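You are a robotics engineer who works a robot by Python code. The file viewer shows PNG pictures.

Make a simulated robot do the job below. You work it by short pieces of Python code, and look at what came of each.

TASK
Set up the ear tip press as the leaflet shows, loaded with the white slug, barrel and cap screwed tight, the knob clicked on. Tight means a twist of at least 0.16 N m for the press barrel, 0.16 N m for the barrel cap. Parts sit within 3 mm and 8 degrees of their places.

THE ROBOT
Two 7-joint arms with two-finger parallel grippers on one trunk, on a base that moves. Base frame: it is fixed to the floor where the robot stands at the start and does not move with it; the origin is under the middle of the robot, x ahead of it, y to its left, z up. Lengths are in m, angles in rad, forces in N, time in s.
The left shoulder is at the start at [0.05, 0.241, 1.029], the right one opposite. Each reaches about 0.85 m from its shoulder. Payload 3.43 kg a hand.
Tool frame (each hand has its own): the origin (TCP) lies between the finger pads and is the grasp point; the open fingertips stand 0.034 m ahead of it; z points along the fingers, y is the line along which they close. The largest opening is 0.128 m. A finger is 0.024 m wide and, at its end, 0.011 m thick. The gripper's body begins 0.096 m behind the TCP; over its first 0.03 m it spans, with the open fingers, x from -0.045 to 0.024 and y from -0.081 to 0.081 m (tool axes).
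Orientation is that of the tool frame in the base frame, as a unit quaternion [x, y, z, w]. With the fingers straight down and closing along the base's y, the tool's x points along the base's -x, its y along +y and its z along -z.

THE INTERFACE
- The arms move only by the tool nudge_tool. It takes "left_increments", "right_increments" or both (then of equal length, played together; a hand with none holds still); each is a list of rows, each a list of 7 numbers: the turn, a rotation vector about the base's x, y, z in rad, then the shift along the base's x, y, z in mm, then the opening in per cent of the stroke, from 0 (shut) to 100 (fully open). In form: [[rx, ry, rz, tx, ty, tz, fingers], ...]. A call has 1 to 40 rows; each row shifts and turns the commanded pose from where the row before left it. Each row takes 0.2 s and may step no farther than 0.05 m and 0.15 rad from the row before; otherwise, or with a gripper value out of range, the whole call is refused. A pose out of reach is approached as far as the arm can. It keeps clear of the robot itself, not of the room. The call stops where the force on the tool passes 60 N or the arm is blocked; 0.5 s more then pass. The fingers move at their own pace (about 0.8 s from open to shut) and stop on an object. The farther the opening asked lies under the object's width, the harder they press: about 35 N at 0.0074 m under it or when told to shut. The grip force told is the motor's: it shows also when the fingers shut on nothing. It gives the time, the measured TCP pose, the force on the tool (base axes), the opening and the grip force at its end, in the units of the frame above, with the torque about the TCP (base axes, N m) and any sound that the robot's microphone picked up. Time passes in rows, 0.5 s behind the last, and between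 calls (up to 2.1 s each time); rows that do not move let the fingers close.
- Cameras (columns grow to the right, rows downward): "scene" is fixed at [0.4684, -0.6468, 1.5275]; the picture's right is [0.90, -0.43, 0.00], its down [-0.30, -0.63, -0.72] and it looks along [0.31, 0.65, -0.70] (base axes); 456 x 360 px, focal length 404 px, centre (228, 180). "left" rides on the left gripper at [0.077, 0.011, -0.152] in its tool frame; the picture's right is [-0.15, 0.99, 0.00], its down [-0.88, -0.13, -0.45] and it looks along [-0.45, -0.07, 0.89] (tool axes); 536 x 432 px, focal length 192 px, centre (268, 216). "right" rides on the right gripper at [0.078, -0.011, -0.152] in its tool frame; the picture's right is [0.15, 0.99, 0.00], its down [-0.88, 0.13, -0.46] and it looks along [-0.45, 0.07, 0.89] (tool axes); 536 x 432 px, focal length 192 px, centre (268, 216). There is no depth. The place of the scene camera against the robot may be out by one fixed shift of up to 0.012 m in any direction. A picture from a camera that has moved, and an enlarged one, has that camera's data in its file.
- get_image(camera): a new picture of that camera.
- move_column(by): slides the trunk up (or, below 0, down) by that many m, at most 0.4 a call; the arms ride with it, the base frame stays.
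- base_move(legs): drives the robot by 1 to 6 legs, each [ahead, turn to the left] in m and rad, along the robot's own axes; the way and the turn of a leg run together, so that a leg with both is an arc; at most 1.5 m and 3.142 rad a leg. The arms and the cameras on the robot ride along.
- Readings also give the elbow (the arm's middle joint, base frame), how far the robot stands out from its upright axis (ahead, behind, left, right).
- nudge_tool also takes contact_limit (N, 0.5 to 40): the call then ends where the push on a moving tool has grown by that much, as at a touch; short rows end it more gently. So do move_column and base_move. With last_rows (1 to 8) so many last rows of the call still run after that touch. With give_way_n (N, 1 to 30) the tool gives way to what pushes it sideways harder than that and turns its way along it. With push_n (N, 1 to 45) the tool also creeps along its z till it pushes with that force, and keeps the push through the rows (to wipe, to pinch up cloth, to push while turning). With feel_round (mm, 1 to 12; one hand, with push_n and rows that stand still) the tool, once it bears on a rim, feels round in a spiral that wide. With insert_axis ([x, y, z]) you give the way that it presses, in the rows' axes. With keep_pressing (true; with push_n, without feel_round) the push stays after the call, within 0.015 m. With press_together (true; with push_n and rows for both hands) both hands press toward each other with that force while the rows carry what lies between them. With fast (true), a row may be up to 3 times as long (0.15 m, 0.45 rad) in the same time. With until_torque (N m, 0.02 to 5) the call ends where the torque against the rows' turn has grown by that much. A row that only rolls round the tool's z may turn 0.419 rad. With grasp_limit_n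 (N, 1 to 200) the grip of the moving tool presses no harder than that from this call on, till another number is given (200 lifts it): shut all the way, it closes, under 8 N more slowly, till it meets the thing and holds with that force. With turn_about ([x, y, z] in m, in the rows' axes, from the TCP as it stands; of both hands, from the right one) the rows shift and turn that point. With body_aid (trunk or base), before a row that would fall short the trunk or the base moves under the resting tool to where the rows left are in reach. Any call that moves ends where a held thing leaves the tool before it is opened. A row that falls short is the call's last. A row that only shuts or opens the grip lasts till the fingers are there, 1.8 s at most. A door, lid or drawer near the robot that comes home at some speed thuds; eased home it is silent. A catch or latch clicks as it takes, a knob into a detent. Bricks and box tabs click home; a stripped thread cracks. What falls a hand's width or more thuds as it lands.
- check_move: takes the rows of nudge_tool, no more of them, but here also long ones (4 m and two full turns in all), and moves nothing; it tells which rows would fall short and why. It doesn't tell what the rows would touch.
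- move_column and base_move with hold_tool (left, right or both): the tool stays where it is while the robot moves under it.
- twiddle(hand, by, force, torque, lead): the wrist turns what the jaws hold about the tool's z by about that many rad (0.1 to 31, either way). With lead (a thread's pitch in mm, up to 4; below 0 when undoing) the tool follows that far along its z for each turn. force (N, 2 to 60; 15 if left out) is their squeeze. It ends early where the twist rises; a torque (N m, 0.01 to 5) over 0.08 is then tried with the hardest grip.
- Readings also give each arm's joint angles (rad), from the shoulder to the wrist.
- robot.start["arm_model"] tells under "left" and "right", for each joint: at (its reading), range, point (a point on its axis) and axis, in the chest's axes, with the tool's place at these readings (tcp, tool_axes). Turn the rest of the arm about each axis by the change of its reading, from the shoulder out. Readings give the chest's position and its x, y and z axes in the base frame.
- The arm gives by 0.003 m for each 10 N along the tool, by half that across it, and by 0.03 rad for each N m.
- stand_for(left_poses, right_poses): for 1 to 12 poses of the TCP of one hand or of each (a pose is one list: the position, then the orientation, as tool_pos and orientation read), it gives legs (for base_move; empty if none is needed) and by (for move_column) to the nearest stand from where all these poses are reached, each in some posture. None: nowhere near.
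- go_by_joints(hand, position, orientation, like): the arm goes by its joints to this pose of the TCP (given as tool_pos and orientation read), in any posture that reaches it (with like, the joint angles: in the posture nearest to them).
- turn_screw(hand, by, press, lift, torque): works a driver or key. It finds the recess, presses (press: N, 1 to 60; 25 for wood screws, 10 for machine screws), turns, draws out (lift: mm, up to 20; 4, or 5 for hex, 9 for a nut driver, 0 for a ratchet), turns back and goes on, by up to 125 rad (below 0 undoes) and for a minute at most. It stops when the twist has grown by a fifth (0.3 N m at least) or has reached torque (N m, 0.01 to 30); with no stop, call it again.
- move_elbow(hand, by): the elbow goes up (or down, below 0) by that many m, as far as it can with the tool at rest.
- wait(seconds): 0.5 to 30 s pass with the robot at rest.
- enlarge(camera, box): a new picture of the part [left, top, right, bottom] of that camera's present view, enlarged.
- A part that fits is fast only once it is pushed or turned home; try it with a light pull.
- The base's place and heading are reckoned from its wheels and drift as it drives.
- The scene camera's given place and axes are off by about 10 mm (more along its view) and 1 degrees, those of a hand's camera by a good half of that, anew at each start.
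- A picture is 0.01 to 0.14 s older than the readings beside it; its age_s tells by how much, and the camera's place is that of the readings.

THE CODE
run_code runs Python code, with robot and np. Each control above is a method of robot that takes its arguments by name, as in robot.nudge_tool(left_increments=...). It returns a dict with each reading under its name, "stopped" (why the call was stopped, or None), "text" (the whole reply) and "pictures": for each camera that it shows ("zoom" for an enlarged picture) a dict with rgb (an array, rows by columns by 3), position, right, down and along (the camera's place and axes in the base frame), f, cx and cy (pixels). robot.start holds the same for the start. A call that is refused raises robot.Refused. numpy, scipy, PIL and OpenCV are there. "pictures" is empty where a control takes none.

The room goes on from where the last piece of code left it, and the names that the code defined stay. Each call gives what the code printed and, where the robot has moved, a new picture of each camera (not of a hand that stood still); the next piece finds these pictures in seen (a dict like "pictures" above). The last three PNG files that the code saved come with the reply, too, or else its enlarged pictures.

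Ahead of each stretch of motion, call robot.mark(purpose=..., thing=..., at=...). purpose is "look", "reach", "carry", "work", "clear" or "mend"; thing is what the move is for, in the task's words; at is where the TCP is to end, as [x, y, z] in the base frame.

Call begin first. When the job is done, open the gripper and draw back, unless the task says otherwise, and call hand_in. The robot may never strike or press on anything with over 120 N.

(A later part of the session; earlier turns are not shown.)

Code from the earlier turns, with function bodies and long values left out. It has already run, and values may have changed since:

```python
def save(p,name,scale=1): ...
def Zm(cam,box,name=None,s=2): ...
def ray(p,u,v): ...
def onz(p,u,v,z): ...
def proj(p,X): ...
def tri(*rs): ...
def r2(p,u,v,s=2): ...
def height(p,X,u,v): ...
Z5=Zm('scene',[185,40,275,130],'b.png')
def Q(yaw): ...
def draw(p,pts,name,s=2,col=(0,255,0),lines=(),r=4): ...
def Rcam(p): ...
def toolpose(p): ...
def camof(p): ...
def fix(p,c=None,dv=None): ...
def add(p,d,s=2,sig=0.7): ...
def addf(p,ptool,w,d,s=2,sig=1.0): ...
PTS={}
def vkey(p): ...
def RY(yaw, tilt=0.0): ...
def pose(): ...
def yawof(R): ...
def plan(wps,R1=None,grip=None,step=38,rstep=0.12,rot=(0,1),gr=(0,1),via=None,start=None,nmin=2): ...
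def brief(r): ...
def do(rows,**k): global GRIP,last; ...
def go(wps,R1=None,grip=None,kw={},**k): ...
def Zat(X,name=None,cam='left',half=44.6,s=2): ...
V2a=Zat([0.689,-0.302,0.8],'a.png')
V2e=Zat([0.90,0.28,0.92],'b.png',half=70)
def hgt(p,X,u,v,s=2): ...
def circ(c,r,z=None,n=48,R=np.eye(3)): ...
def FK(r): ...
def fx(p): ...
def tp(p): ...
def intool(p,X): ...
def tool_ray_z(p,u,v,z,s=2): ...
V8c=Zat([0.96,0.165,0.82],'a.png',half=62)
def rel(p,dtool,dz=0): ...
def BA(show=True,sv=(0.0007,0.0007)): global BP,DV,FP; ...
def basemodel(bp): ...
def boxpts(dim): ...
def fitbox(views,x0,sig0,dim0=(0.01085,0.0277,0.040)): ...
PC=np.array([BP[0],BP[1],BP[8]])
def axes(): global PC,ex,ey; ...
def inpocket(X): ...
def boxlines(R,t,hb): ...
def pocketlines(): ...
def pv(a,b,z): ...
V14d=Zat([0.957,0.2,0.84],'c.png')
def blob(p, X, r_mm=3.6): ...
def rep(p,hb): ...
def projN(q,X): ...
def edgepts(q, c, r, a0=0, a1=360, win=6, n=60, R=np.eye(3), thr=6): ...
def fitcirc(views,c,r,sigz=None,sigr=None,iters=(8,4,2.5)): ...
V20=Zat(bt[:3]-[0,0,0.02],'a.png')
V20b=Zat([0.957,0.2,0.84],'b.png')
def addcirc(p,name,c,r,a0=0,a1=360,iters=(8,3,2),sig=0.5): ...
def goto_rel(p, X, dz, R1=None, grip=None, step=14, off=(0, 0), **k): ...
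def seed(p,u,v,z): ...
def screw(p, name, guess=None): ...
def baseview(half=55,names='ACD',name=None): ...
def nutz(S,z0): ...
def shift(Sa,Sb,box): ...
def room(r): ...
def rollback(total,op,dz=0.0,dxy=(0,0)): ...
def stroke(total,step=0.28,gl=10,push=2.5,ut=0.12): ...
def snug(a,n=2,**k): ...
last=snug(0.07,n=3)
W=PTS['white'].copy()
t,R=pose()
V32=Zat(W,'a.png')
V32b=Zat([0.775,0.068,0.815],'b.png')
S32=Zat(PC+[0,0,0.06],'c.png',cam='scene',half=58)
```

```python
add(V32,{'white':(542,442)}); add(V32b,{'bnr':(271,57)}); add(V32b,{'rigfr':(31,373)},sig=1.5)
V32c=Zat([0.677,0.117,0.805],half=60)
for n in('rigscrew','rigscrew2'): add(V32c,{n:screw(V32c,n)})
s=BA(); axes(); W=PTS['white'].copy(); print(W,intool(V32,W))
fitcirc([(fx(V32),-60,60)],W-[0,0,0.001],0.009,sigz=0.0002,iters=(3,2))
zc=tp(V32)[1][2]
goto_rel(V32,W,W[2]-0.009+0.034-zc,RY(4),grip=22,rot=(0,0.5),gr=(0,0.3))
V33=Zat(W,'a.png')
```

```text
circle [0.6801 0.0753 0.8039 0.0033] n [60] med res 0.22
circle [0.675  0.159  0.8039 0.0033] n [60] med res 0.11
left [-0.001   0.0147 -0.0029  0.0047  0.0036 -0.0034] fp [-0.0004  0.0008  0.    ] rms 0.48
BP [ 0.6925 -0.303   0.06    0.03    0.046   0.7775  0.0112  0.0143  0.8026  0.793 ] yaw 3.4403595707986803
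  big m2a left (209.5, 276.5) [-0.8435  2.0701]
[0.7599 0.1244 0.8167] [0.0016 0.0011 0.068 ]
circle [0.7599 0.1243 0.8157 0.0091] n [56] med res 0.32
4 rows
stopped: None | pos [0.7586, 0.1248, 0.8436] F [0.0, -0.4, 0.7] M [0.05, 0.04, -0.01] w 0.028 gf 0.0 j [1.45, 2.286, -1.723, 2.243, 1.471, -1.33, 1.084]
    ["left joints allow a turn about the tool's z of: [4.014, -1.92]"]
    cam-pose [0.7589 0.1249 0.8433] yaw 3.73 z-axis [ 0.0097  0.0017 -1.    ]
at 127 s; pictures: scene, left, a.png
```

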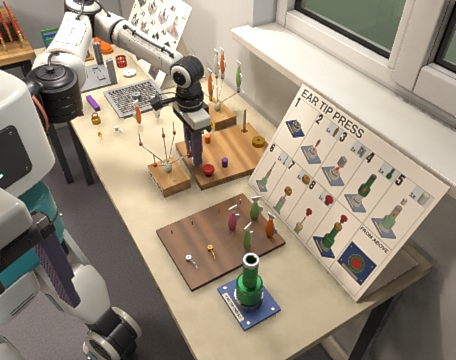

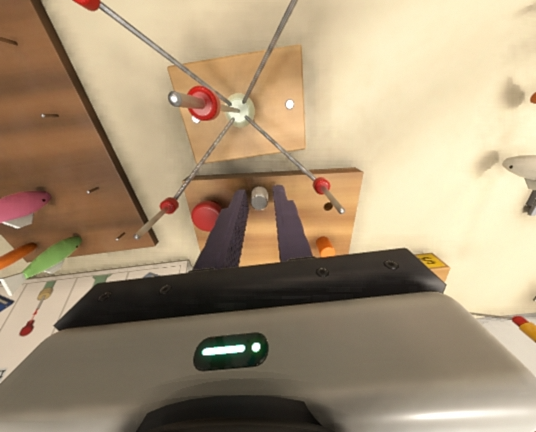

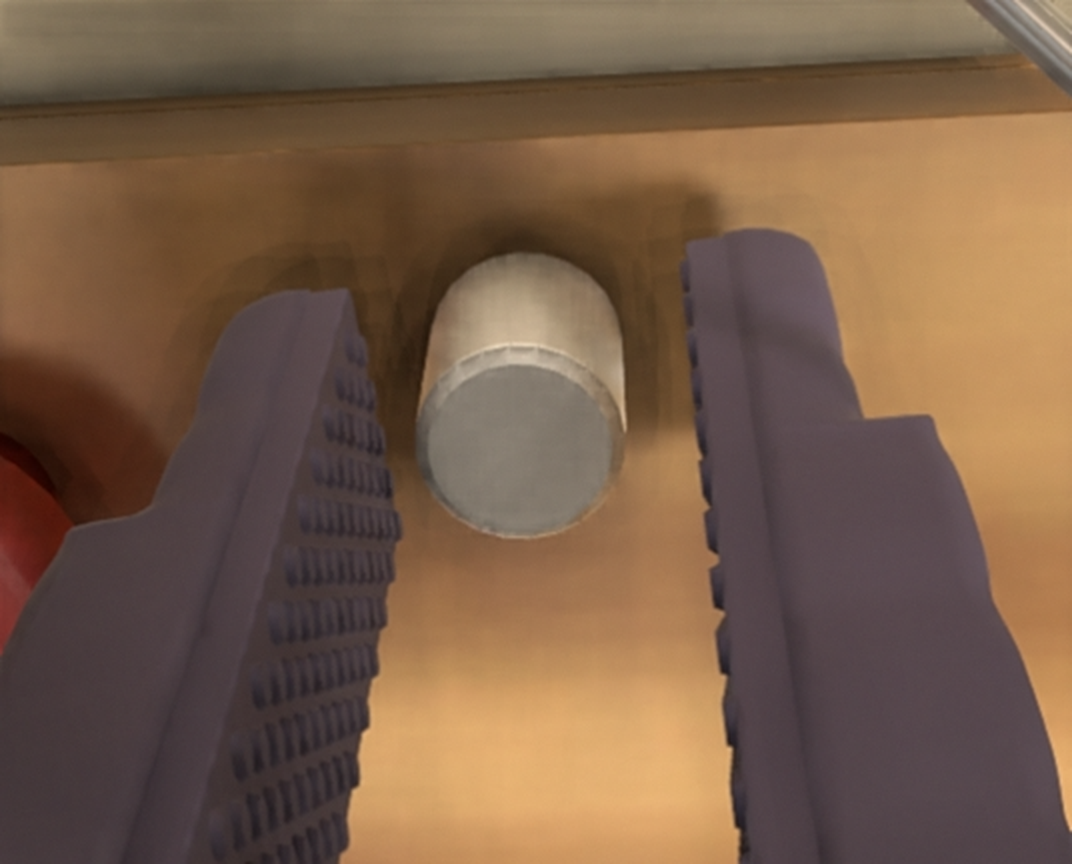

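```python
zt_=intool(V33,W)[2]; c=tool_ray_z(V33,519,450,zt_); print(c)
v=toolpose(V33)[0]@np.array([c[0],c[1],0])*1000
do([[0,0.004,0,v[0]*0.7,v[1],-1.0,19],[0,0,0,0,0,0,0],[0,0,0,0,0,0,0]],grasp_limit_n=15)
V34=Zat(W,'a.png')
```

```text
[-0.0023 -0.0019  0.0266]
stopped: None | pos [0.7617, 0.1223, 0.8417] F [-0.9, 0.9, 0.3] M [0.02, 0.0, 0.03] w 0.0168 gf 13.2 j [1.45, 2.271, -1.723, 2.225, 1.485, -1.332, 1.079]
    ["left joints allow a turn about the tool's z of: [4.014, -1.92]"]
    cam-pose [0.7608 0.1238 0.8422] yaw 3.73 z-axis [-0.0029  0.     -1.    ]
at 128 s; pictures: scene, left, a.png
```

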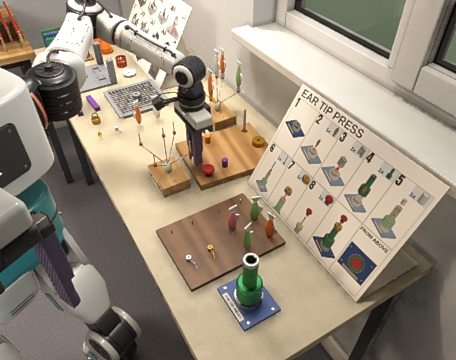

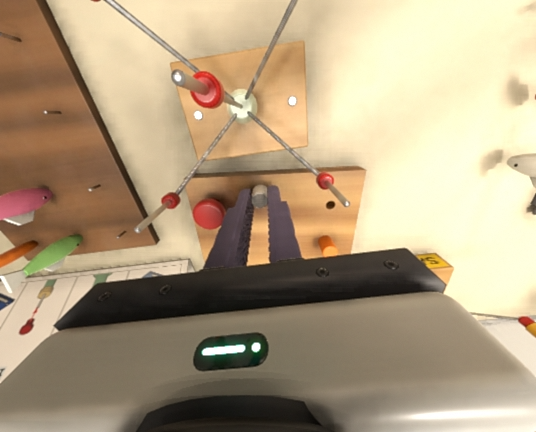

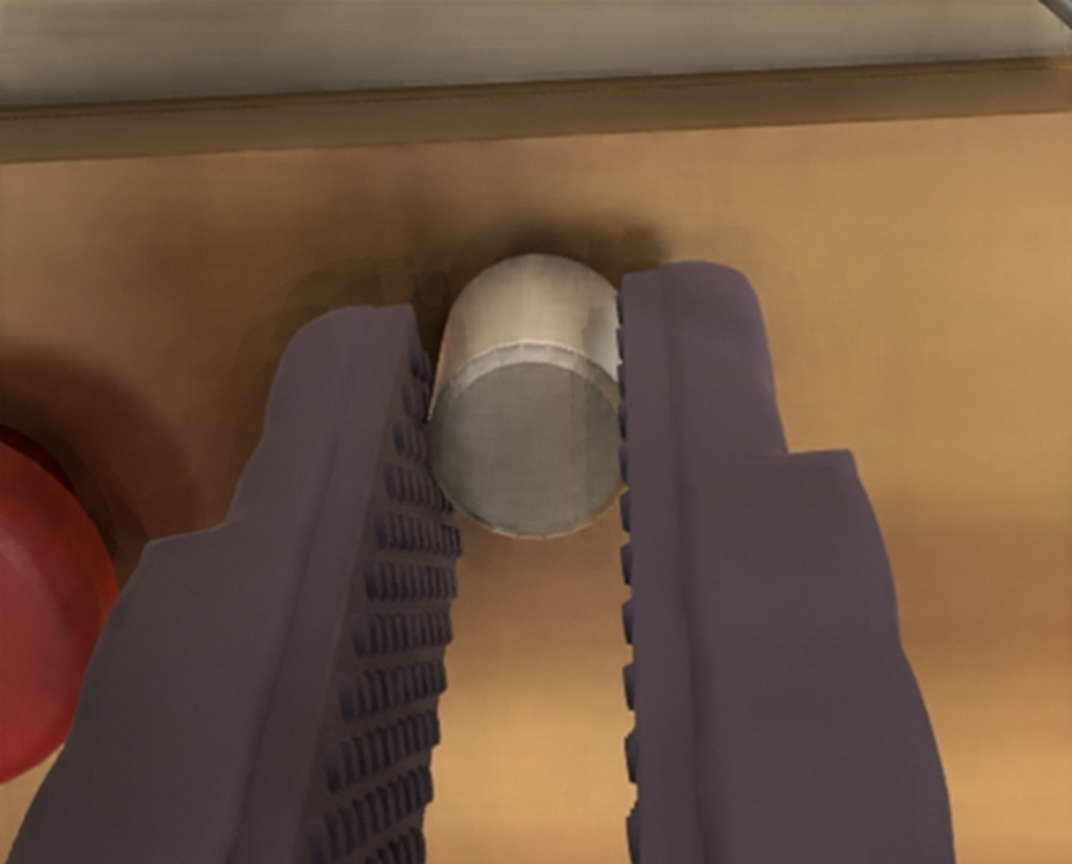

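```python
zt_=intool(V34,W)[2]; st_t=tool_ray_z(V34,530,449,zt_); print(st_t); sb_t=st_t+toolpose(V34)[0].T@np.array([0,0,-0.025]); print(sb_t)
BT=np.array([PC[0],PC[1],0.9147])
robot.mark(purpose='carry',thing='white slug',at=[PC[0],PC[1],0.951])
t,R=pose(); T=BT+[0,0,0.008]-RY(4).apply(sb_t)
go([[t[0]+0.001,t[1],0.88],[t[0]+0.008,t[1]-0.002,0.94],[0.775,0.06,0.995],[0.745,-0.13,1.01],[T[0]+0.005,T[1]+0.02,1.0],T],RY(4),grip=0)
V35=Zat(BT,'a.png'); S35=Zat(BT,'b.png',cam='scene'); V35b=Zat([PC[0],PC[1],0.78],'c.png',half=55)
```

```text
[ 0.0004 -0.0005  0.0255]
[ 0.0003 -0.0005  0.0505]
22 rows
stopped: None | pos [0.6913, -0.3036, 0.9732] F [0.6, -0.6, -0.1] M [-0.02, -0.02, -0.05] w 0.0168 gf 13.0 j [1.639, 0.806, -1.417, 1.621, 1.625, -1.775, 1.951]
    ["left joints allow a turn about the tool's z of: [4.887, -1.047]"]
    cam-pose [ 0.6914 -0.3029  0.9729] yaw 4.31 z-axis [ 0.0041  0.004  -1.    ]
at 133 s; pictures: scene, left, a.png, b.png, c.png
```

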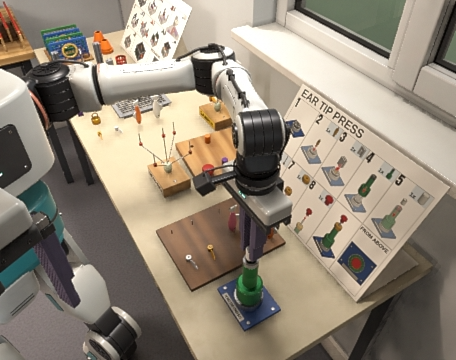

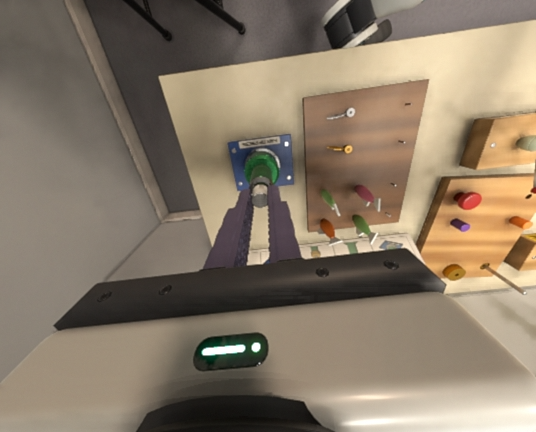

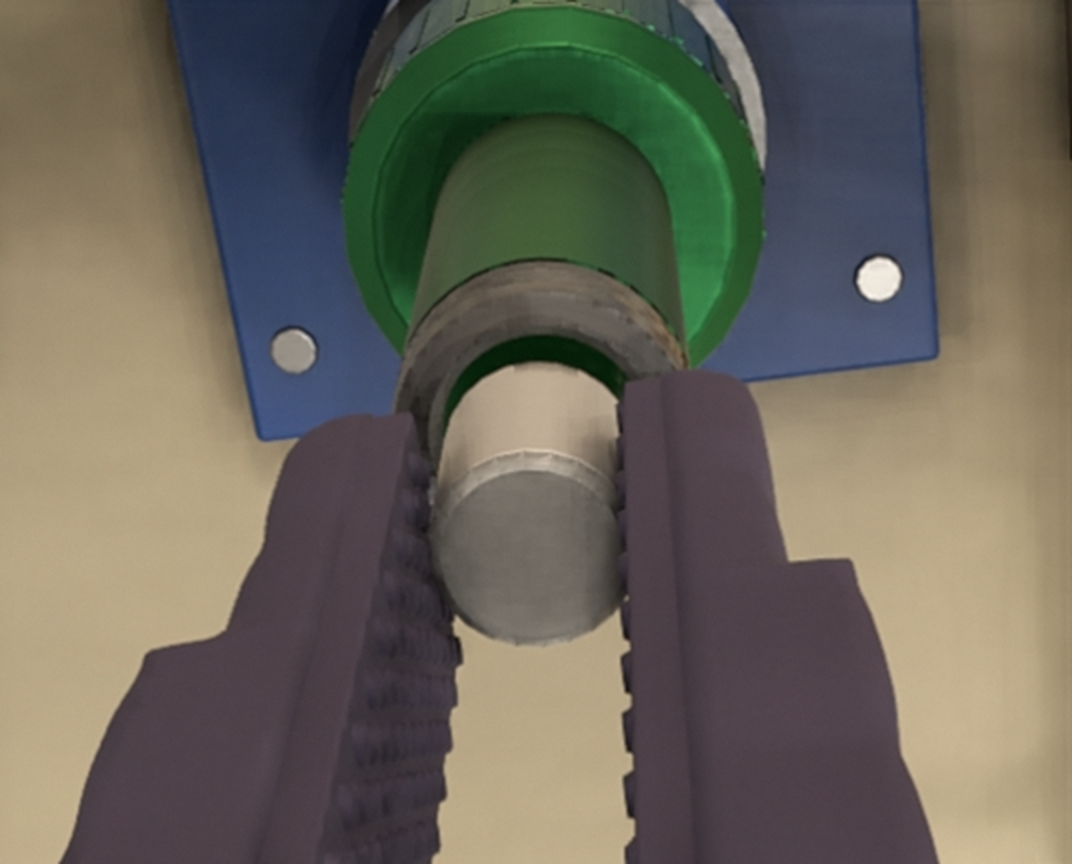

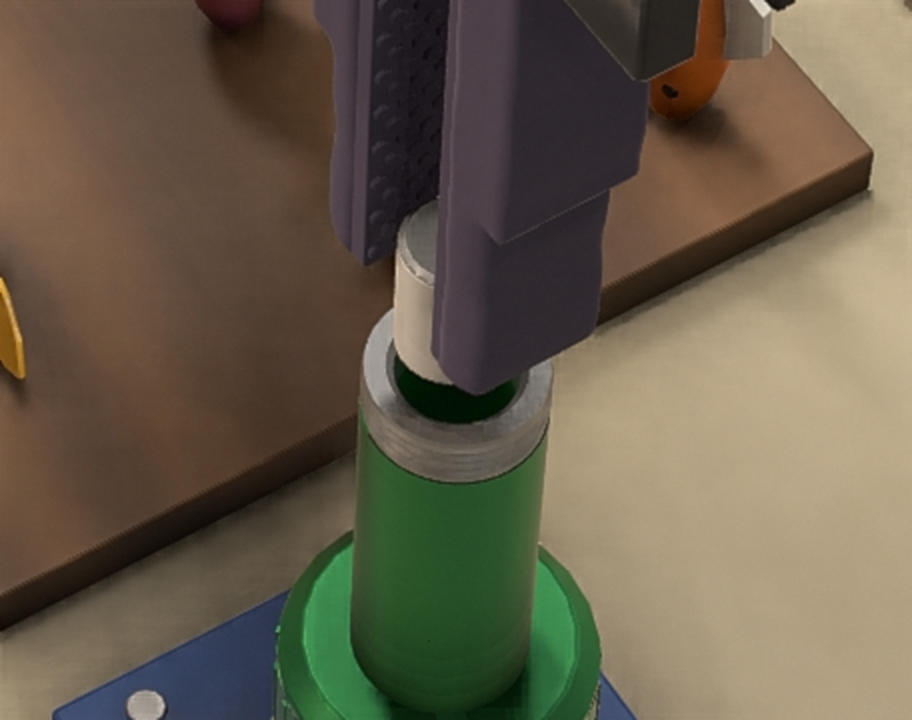

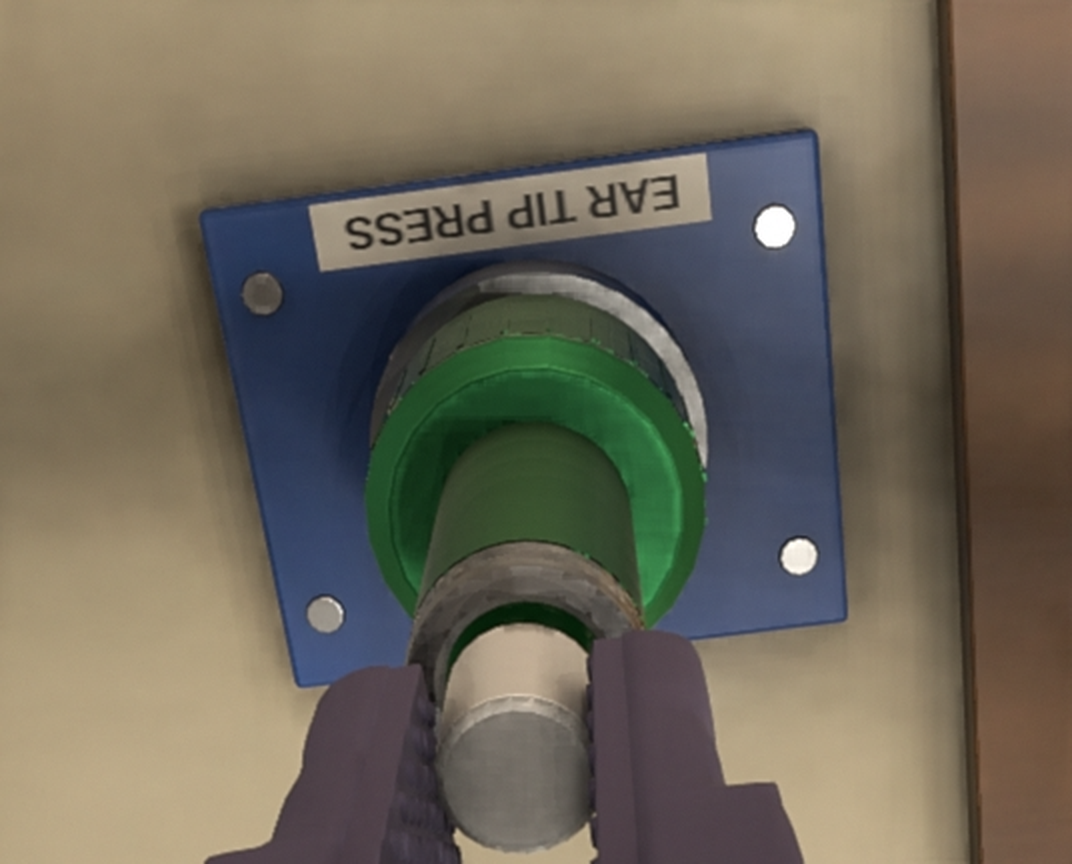

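```python
add(V35b,{'A':(774,226),'B':(798,555),'C':(324,614),'D':(262,293)}); s=BA(); axes(); R,t=tp(V35)
BT=np.array([PC[0],PC[1],0.9147])
xs=fitcirc([(fix(S32),0,360)],BT,0.0146,sigr=0.00005,sigz=0.0005,iters=(3,2)); print('barrel top by scene',inpocket(xs[:3]))
xh=fitcirc([(fx(V35),130,230)],BT-[0,0,0.0009],0.0098,sigr=0.0001,sigz=0.0001,iters=(3,2)); print('bore by hand cam',inpocket(xh[:3]))
print('slug bottom',inpocket(t+R@sb_t)-[0,0,(BT[2]-PC[2])*1000])
L=[circ(t+R@sb_t+[0,0,0.001],0.0091),circ(t+R@st_t,0.0079),circ(BT,0.0147),circ(BT-[0,0,0.001],0.0098)]
draw(fx(V35),[],'a.png',lines=L); draw(fix(S35),[],'b.png',lines=L)
```

```text
left [-0.0011  0.0146 -0.0028  0.0047  0.0036 -0.0034] fp [-0.0004  0.0008  0.    ] rms 0.47
BP [ 0.6925 -0.303   0.06    0.03    0.046   0.7776  0.0112  0.0143  0.8026  0.793 ] yaw 3.4355350063123766
  big m2a left (209.5, 276.5) [-0.8455  2.0696]
circle [ 0.6924 -0.3033  0.9148  0.0147] n [60] med res 0.03
barrel top by scene [ -0.0934  -0.2606 112.1203]
circle [ 0.6924 -0.303   0.9138  0.0098] n [60] med res 0.01
bore by hand cam [ -0.081    0.0088 111.1682]
slug bottom [-0.8587 -0.3886  7.6162]
at 133 s; pictures: a.png, b.png
```

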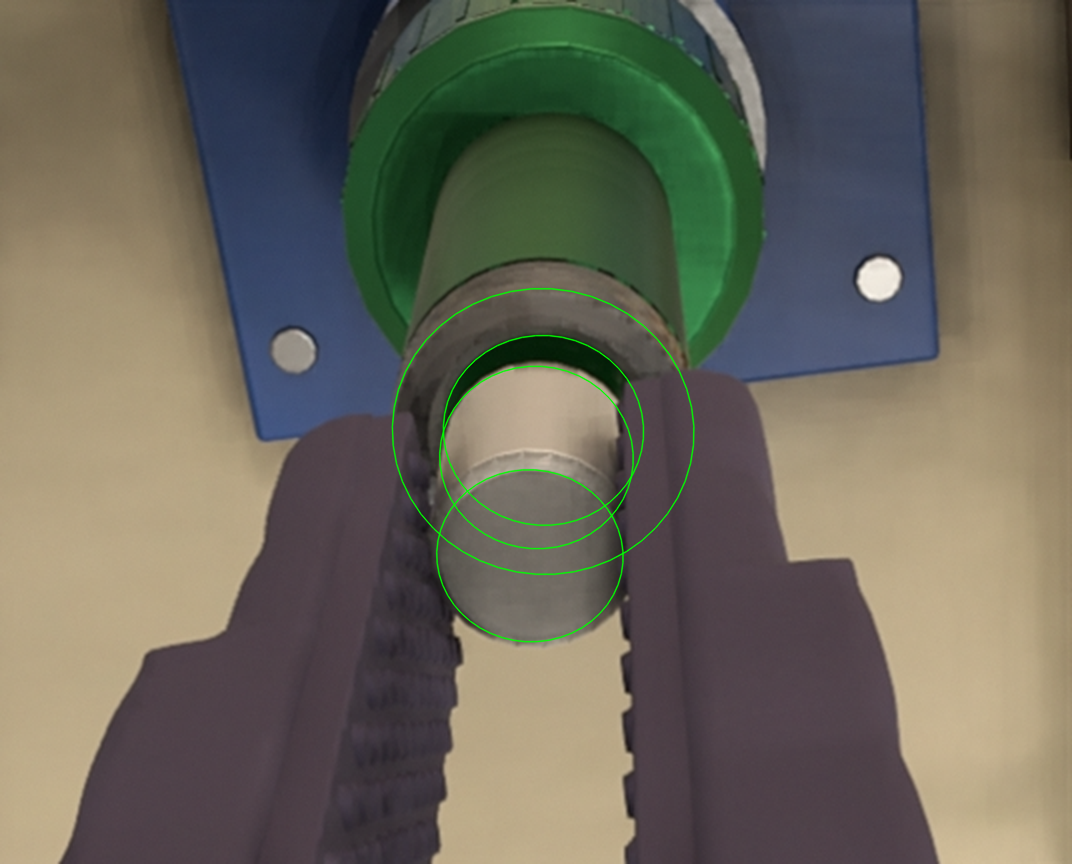

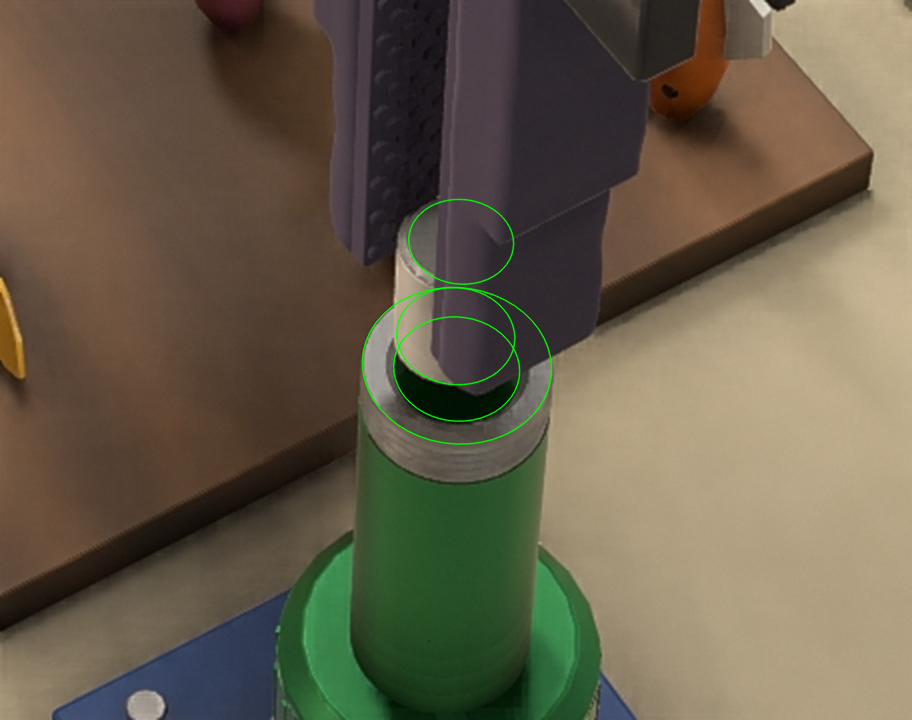

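```python
do([[-0.002,0.002,0]+pv(1.25,0.4,-4)+[0],[0,0,0,0,0,-4,0],[0,0,0,0,0,-5,0],[0,0,0,0,0,-5,0],[0,0,0,0,0,-4.5,0]],contact_limit=3)
V36=Zat(BT,'a.png'); S36=Zat(BT,'b.png',cam='scene')
```

```text
stopped: None | pos [0.6918, -0.3031, 0.9501] F [-0.3, 0.5, 0.2] M [0.0, -0.01, 0.01] w 0.0168 gf 13.1 j [1.597, 0.813, -1.429, 1.634, 1.595, -1.737, 1.953]
    ["left joints allow a turn about the tool's z of: [4.887, -1.047]"]
    cam-pose [ 0.6928 -0.3045  0.9502] yaw 4.4 z-axis [ 0.0051  0.004  -1.    ]
at 134 s; pictures: scene, left, a.png, b.png
```

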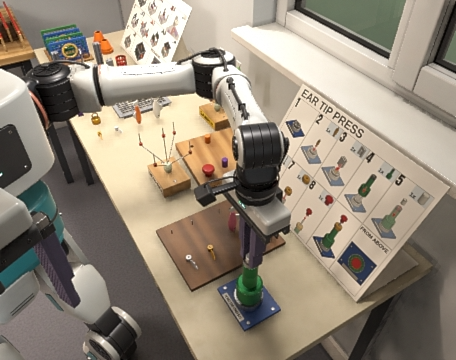

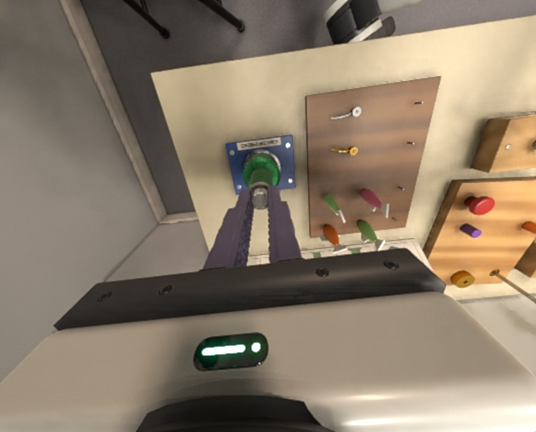

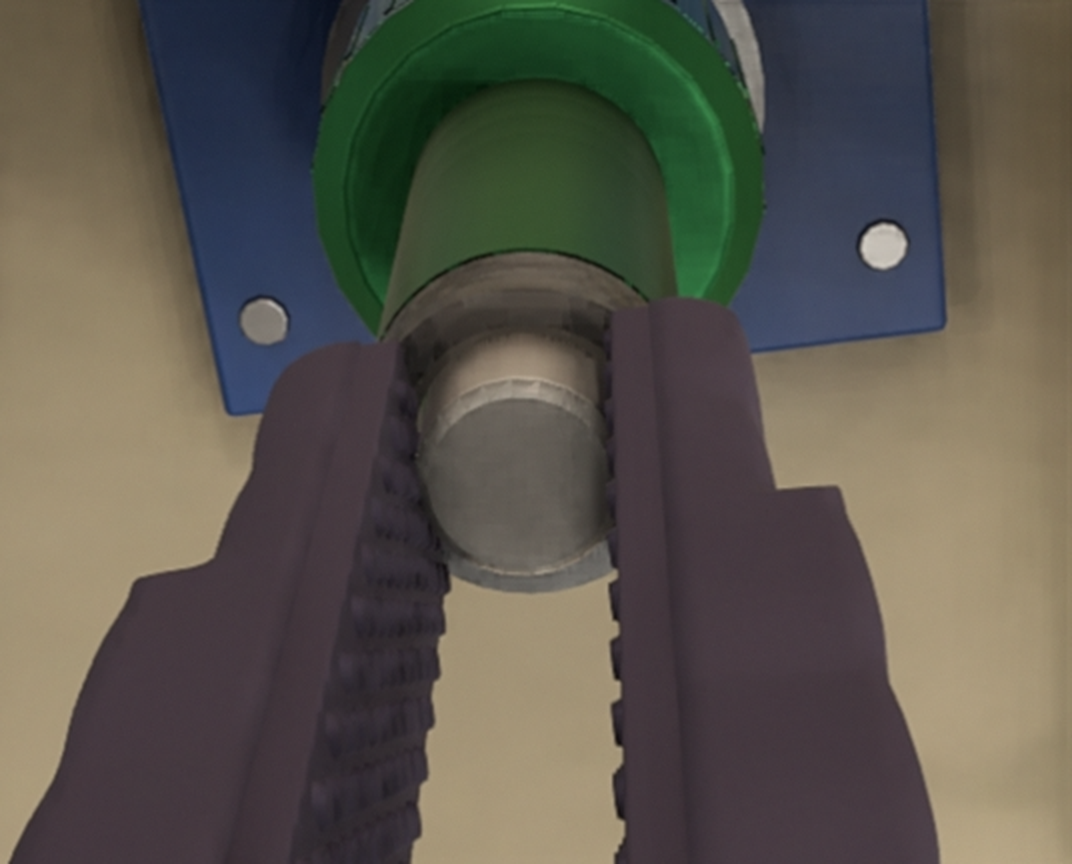

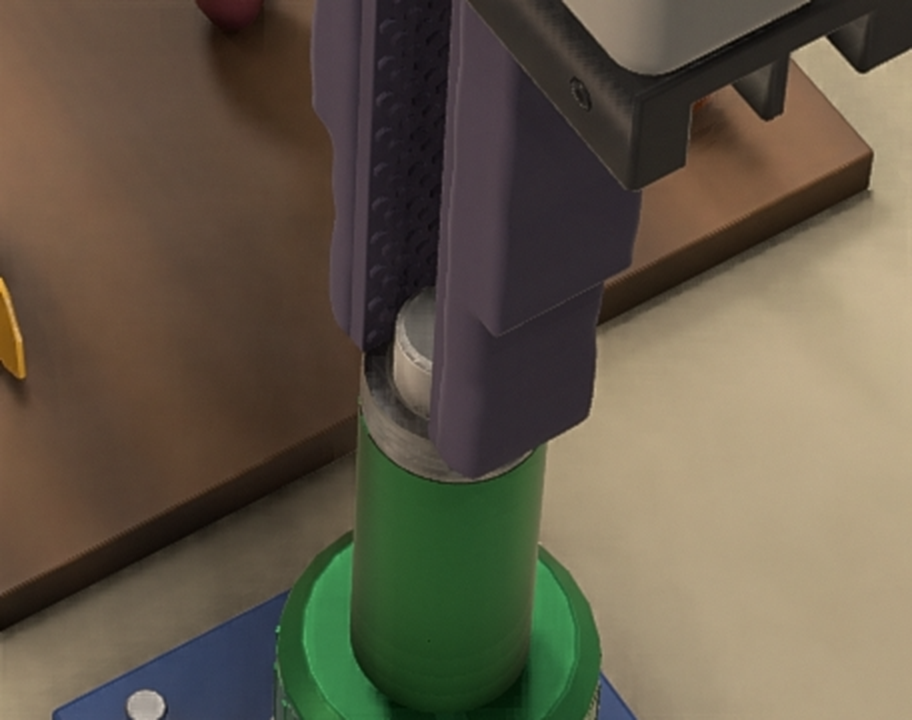

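```python
robot.mark(purpose='clear',thing='white slug',at=[PC[0],PC[1],0.951])
do([[0,0,0,0,0,0,21]])
V37=Zat(BT,'a.png'); S37=Zat(BT,'b.png',cam='scene')
SS=Zm('scene',[215,0,365,120]); q=fix(SS); nw=np.array([np.cos(np.radians(4)),np.sin(np.radians(4)),0])
for off in(0,0.015,0.03):
    o,d=r2(q,207,152); P=o+d*((np.array([1.0747,0.117,0])-o)@nw+off)/(d@nw); print(off,P,onz(q,53,90,P[2]),onz(q,265,249,P[2]))
print('green bead',tri(r2(fx(V2e),380,634),r2(fix(Z5),521,414)),'orange',tri(r2(fx(V2e),331,323),r2(fix(Z5),303,484)))
gb=tri(r2(fx(V2e),380,634),r2(fix(Z5),521,414))[0]
for uv in((510,163),(546,186),(556,300)):
    o,d=r2(fix(Z5),*uv); print(o+d*(gb[0]-o[0])/d[0])
hd=fitcirc([(fx(V8c),90,260),(fx(V14d),100,250),(fx(V20b),-40,20)],[0.957,0.2,0.7916],0.0103,sigz=0.0003,iters=(5,3,2)); print(PTS['rod'])
print('head',tri(r2(fx(V8c),510,133),r2(fx(V14d),581,590),r2(fx(V20b),544,284)))
```

```text
stopped: None | pos [0.693, -0.3038, 0.9507] F [-0.4, -0.3, -0.3] M [-0.04, 0.03, 0.02] w 0.0267 gf 0.0 j [1.595, 0.82, -1.424, 1.637, 1.597, -1.73, 1.948]
    ["left joints allow a turn about the tool's z of: [4.887, -1.047]"]
    cam-pose [ 0.6928 -0.3036  0.951 ] yaw 4.31 z-axis [ 0.0014 -0.0048 -1.    ]
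0 [1.0571 0.3689 1.042 ] [0.996 0.362 1.042] [1.0058 0.0109 1.042 ]
0.015 [1.0705 0.3922 1.031 ] [1.0081 0.3851 1.031 ] [1.018  0.0262 1.031 ]
0.03 [1.0839 0.4155 1.02  ] [1.0202 0.4082 1.02  ] [1.0303 0.0416 1.02  ]
green bead (array([0.9747, 0.2765, 0.8846]), [0.00023581976615419528, 0.00023581976615441607]) orange (array([0.8787, 0.2693, 0.885 ]), [0.0001095043430643011, 0.0001095043430642515])
[0.9747 0.2882 0.9833]
[0.9747 0.2607 0.9868]
[0.9747 0.2511 0.946 ]
circle [0.9577 0.2    0.7905 0.0103] n [60, 45, 59] med res 0.44
[0.9577 0.2002 0.8695]
head (array([0.9576, 0.1997, 0.7902]), [0.0003002571267760248, 0.0005687871326428616, 0.0005322916599931019])
at 135 s; pictures: scene, left, a.png, b.png
```

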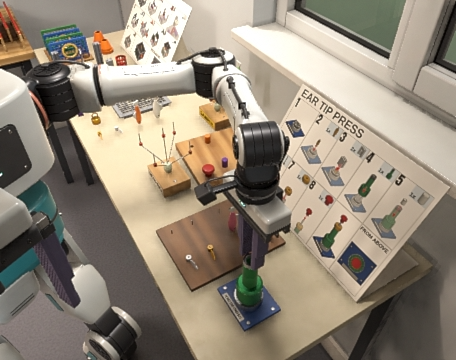

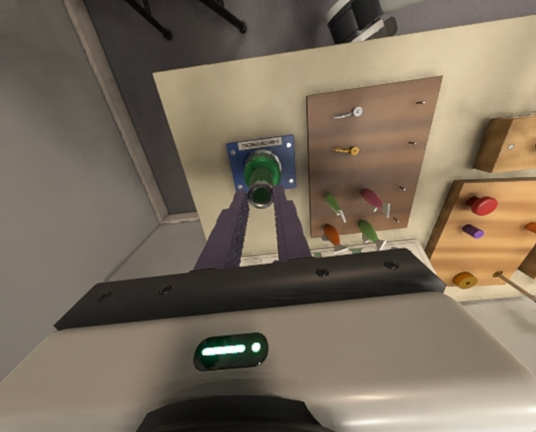

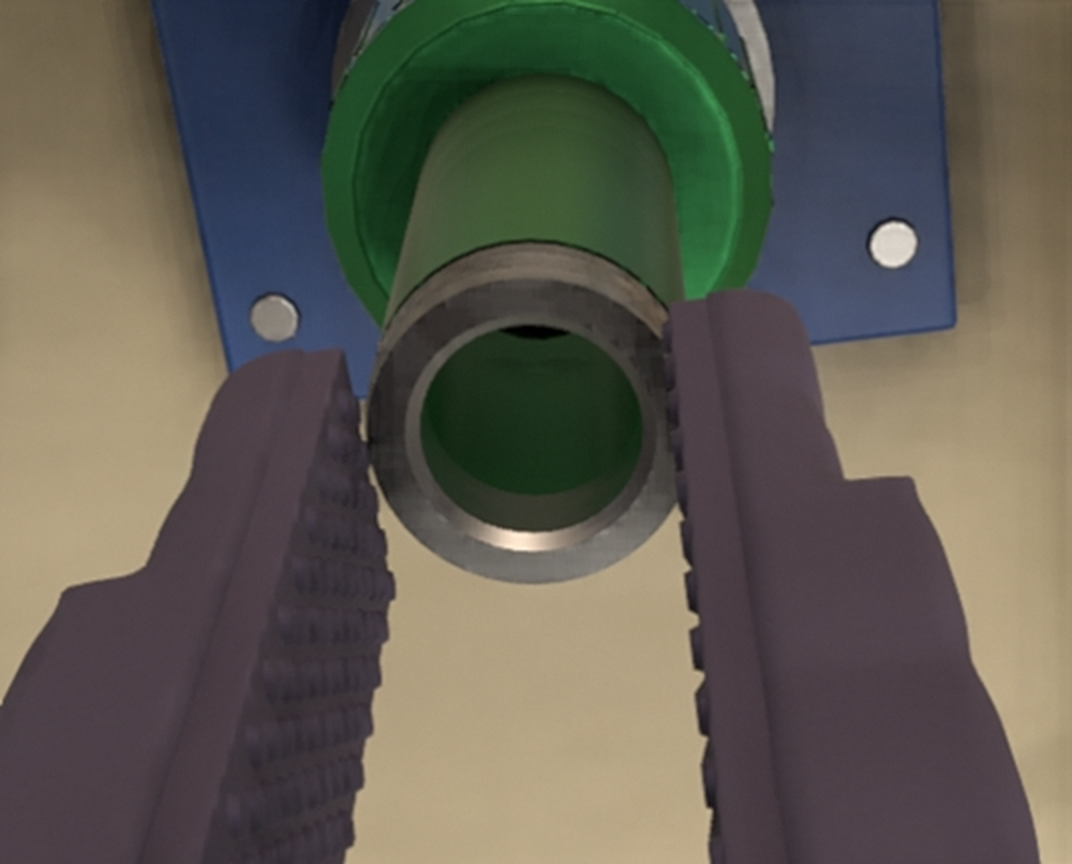

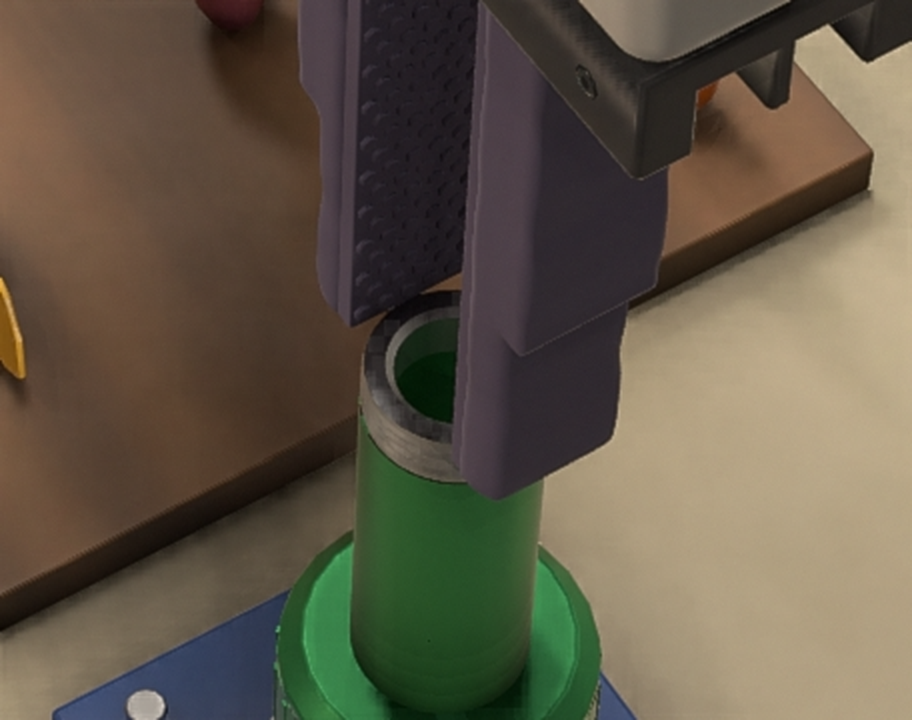

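```python
def full(p):
    q=dict(fx(p)); q.update(f=192.1,cx=268.,cy=216.); return q
def plane(q,a,b):
    o,d1=ray(q,*a); _,d2=ray(q,*b); n=np.cross(d1,d2); return n/np.linalg.norm(n),o
qs=fix(SS)
for nm,(sa,sb) in {'top':((53,90),(265,249)),'bottom':((53,112),(259,259))}.items():
    for vn,(n,o) in {'V20':plane(full(V20),(0,257),(60,318)),'V2':plane(full(V2a),(447,293),(536,268))}.items():
        out=[]
        for uv in(sa,sb):
            o2,d=ray(qs,*uv); out.append(o2+d*((o-o2)@n)/(d@n))
        print(nm,vn,out)
# where would the sill's lower front edge show in those views for several depths?
for z in(1.0,0.98,0.96,0.94):
    a=onz(qs,53,112,z); b=onz(qs,259,259,z); print(z,a,b,'V20',projN(full(V20),[a+(b-a)*k for k in(0.6,0.8,1.0)]).round(0).tolist(),'V2',projN(full(V2a),[a+(b-a)*k for k in(0,0.3)]).round(0).tolist())
```

```text
top V20 [array([0.9139, 0.2047, 1.1169]), array([1.0408, 0.0546, 1.0107])]
top V2 [array([1.1559, 0.6682, 0.8962]), array([1.1695, 0.2155, 0.8952])]
bottom V20 [array([0.8983, 0.1745, 1.1129]), array([1.0248, 0.0407, 1.0125])]
bottom V2 [array([1.0626, 0.4893, 0.9562]), array([1.115 , 0.1544, 0.9296])]
1.0 [1.0167 0.4013 1.    ] [1.0384 0.0578 1.    ] V20 [[205.0, 342.0], [138.0, 314.0], [52.0, 279.0]] V2 [[575.0, 267.0], [495.0, 291.0]]
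0.98 [1.0377 0.4415 0.98  ] [1.0602 0.0853 0.98  ] V20 [[223.0, 343.0], [166.0, 319.0], [97.0, 290.0]] V2 [[584.0, 260.0], [505.0, 283.0]]
0.96 [1.0587 0.4817 0.96  ] [1.0819 0.1127 0.96  ] V20 [[236.0, 344.0], [187.0, 323.0], [128.0, 298.0]] V2 [[591.0, 253.0], [514.0, 276.0]]
0.94 [1.0796 0.5219 0.94  ] [1.1037 0.1402 0.94  ] V20 [[246.0, 345.0], [202.0, 326.0], [151.0, 303.0]] V2 [[598.0, 248.0], [522.0, 270.0]]
at 135 s; pictures: none, as the robot has not moved
```

```python
RD=PTS['rod'].copy()
robot.mark(purpose='reach',thing='plunger',at=[RD[0],RD[1],0.8775])
t,R=pose()
go([[t[0]+0.001,t[1]+0.002,0.972],[0.73,-0.19,0.995],[0.83,0.02,0.99],[RD[0]-0.025,RD[1]-0.03,0.955],[RD[0],RD[1],0.915]],RY(35),grip=21,rot=(0.1,0.75))
V38=Zat(RD-[0,0,0.03],'a.png'); S38=Zm('scene',[200,15,290,135],'b.png'); V38b=Zat(PTS['cap'],'c.png')
```

```text
25 rows
stopped: None | pos [0.9581, 0.1986, 0.9132] F [0.3, -0.5, -0.6] M [0.01, 0.04, 0.02] w 0.0267 gf 0.0 j [1.433, 1.936, -1.438, 1.299, 1.611, -1.593, 1.028]
    ["left joints allow a turn about the tool's z of: [4.014, -1.92]"]
    cam-pose [0.9577 0.199  0.9142] yaw 34.89 z-axis [-0.004   0.0058 -1.    ]
at 141 s; pictures: scene, left, a.png, b.png, c.png
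```

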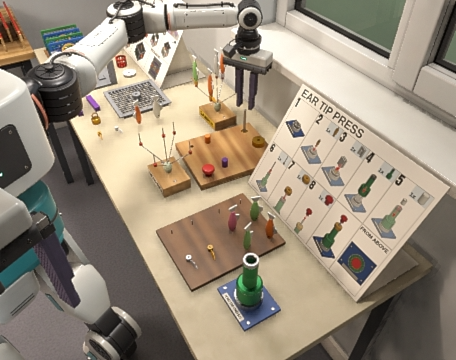

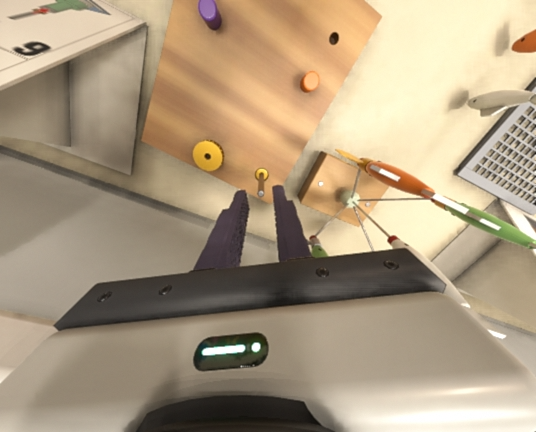

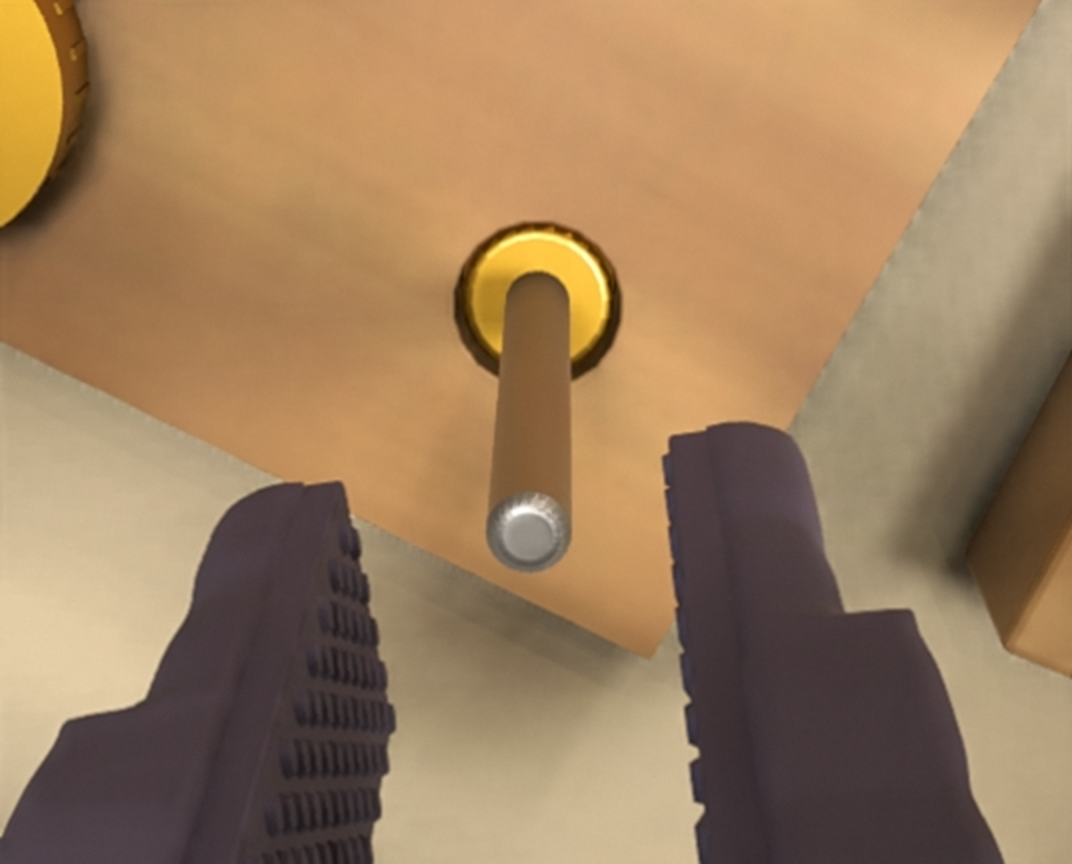

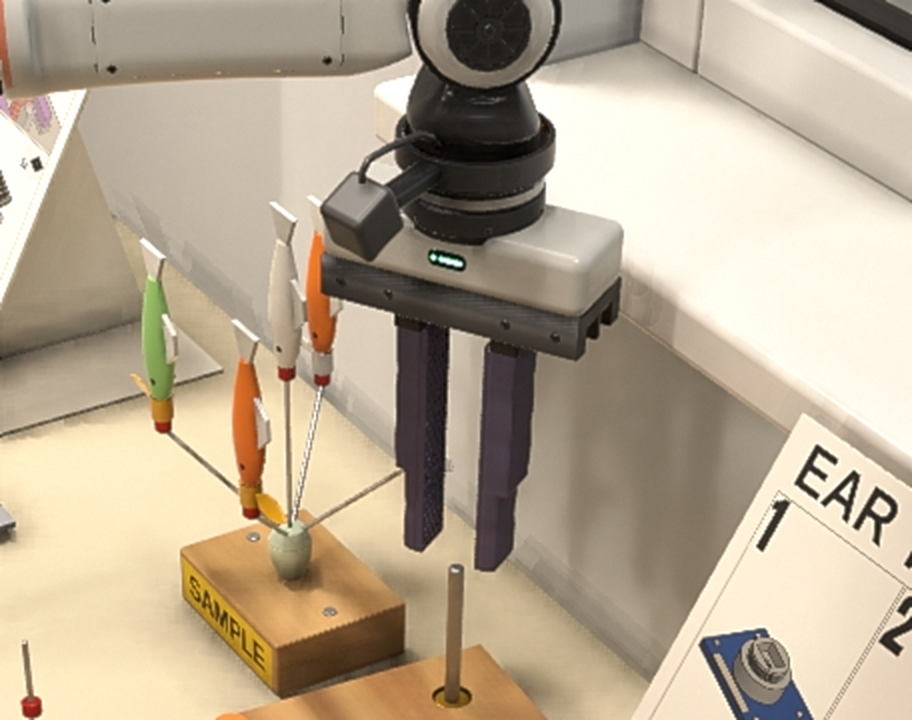

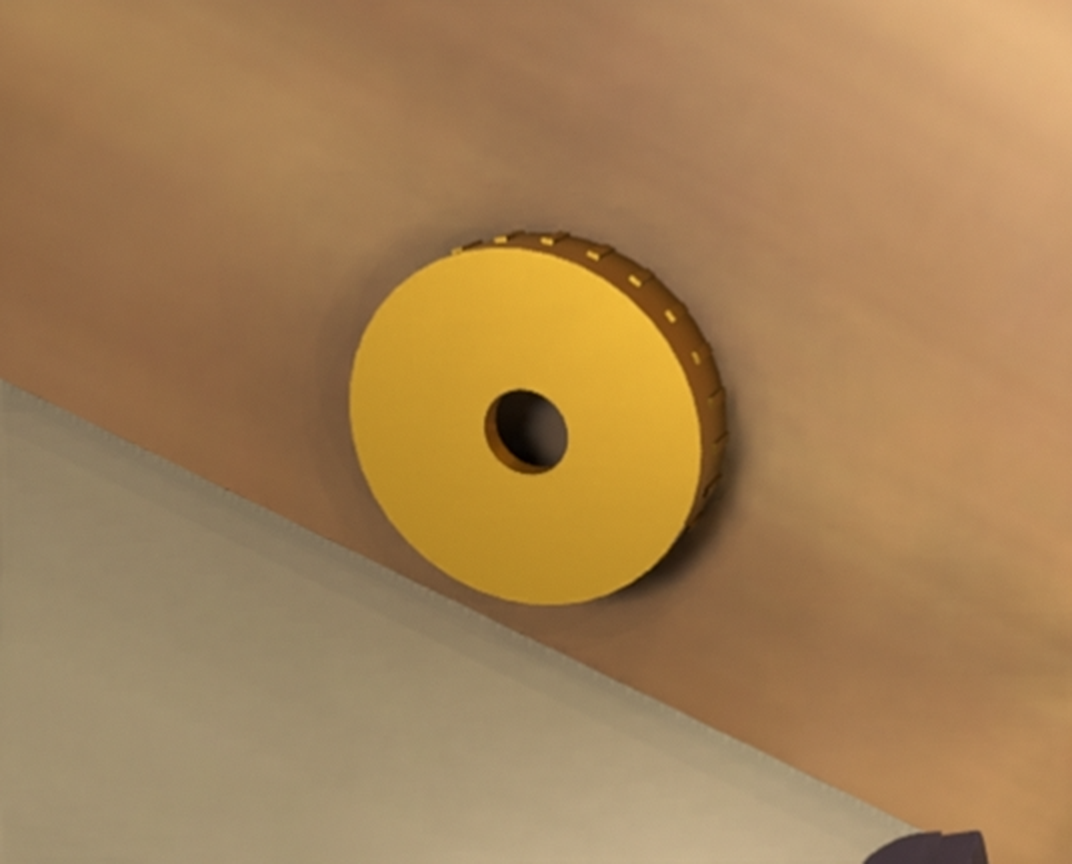

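```python
add(V38,{'rod':(528,536)}); add(V38b,{'cap':(526,432)})
s=BA(); axes(); RD=PTS['rod'].copy(); print(RD,intool(V38,RD),PTS['cap'])
V38c=Zm('left',[0,280,89,352],'a.png')
R,t=tp(V38)
bx=[[t+R@np.array([x,y,z]) for x,y in((-.024,-.062),(.024,-.062),(.024,.062),(-.024,.062),(-.024,-.062))] for z in(-0.096,-0.135)]
draw(fix(S38),[[0.9747,0.2607,0.9868]],'b.png',lines=bx)
```

```text
left [-0.0011  0.0145 -0.0028  0.0048  0.0036 -0.0033] fp [-0.0005  0.0008  0.0001] rms 0.47
BP [ 0.6925 -0.303   0.0599  0.03    0.046   0.7775  0.0112  0.0143  0.8026  0.7929] yaw 3.4328744860766114
  big m2a left (209.5, 276.5) [-0.8471  2.121 ]
[0.9576 0.2    0.8695] [ 0.0002 -0.      0.0451] [0.9634 0.1233 0.8072]
at 141 s; pictures: a.png, b.png
```

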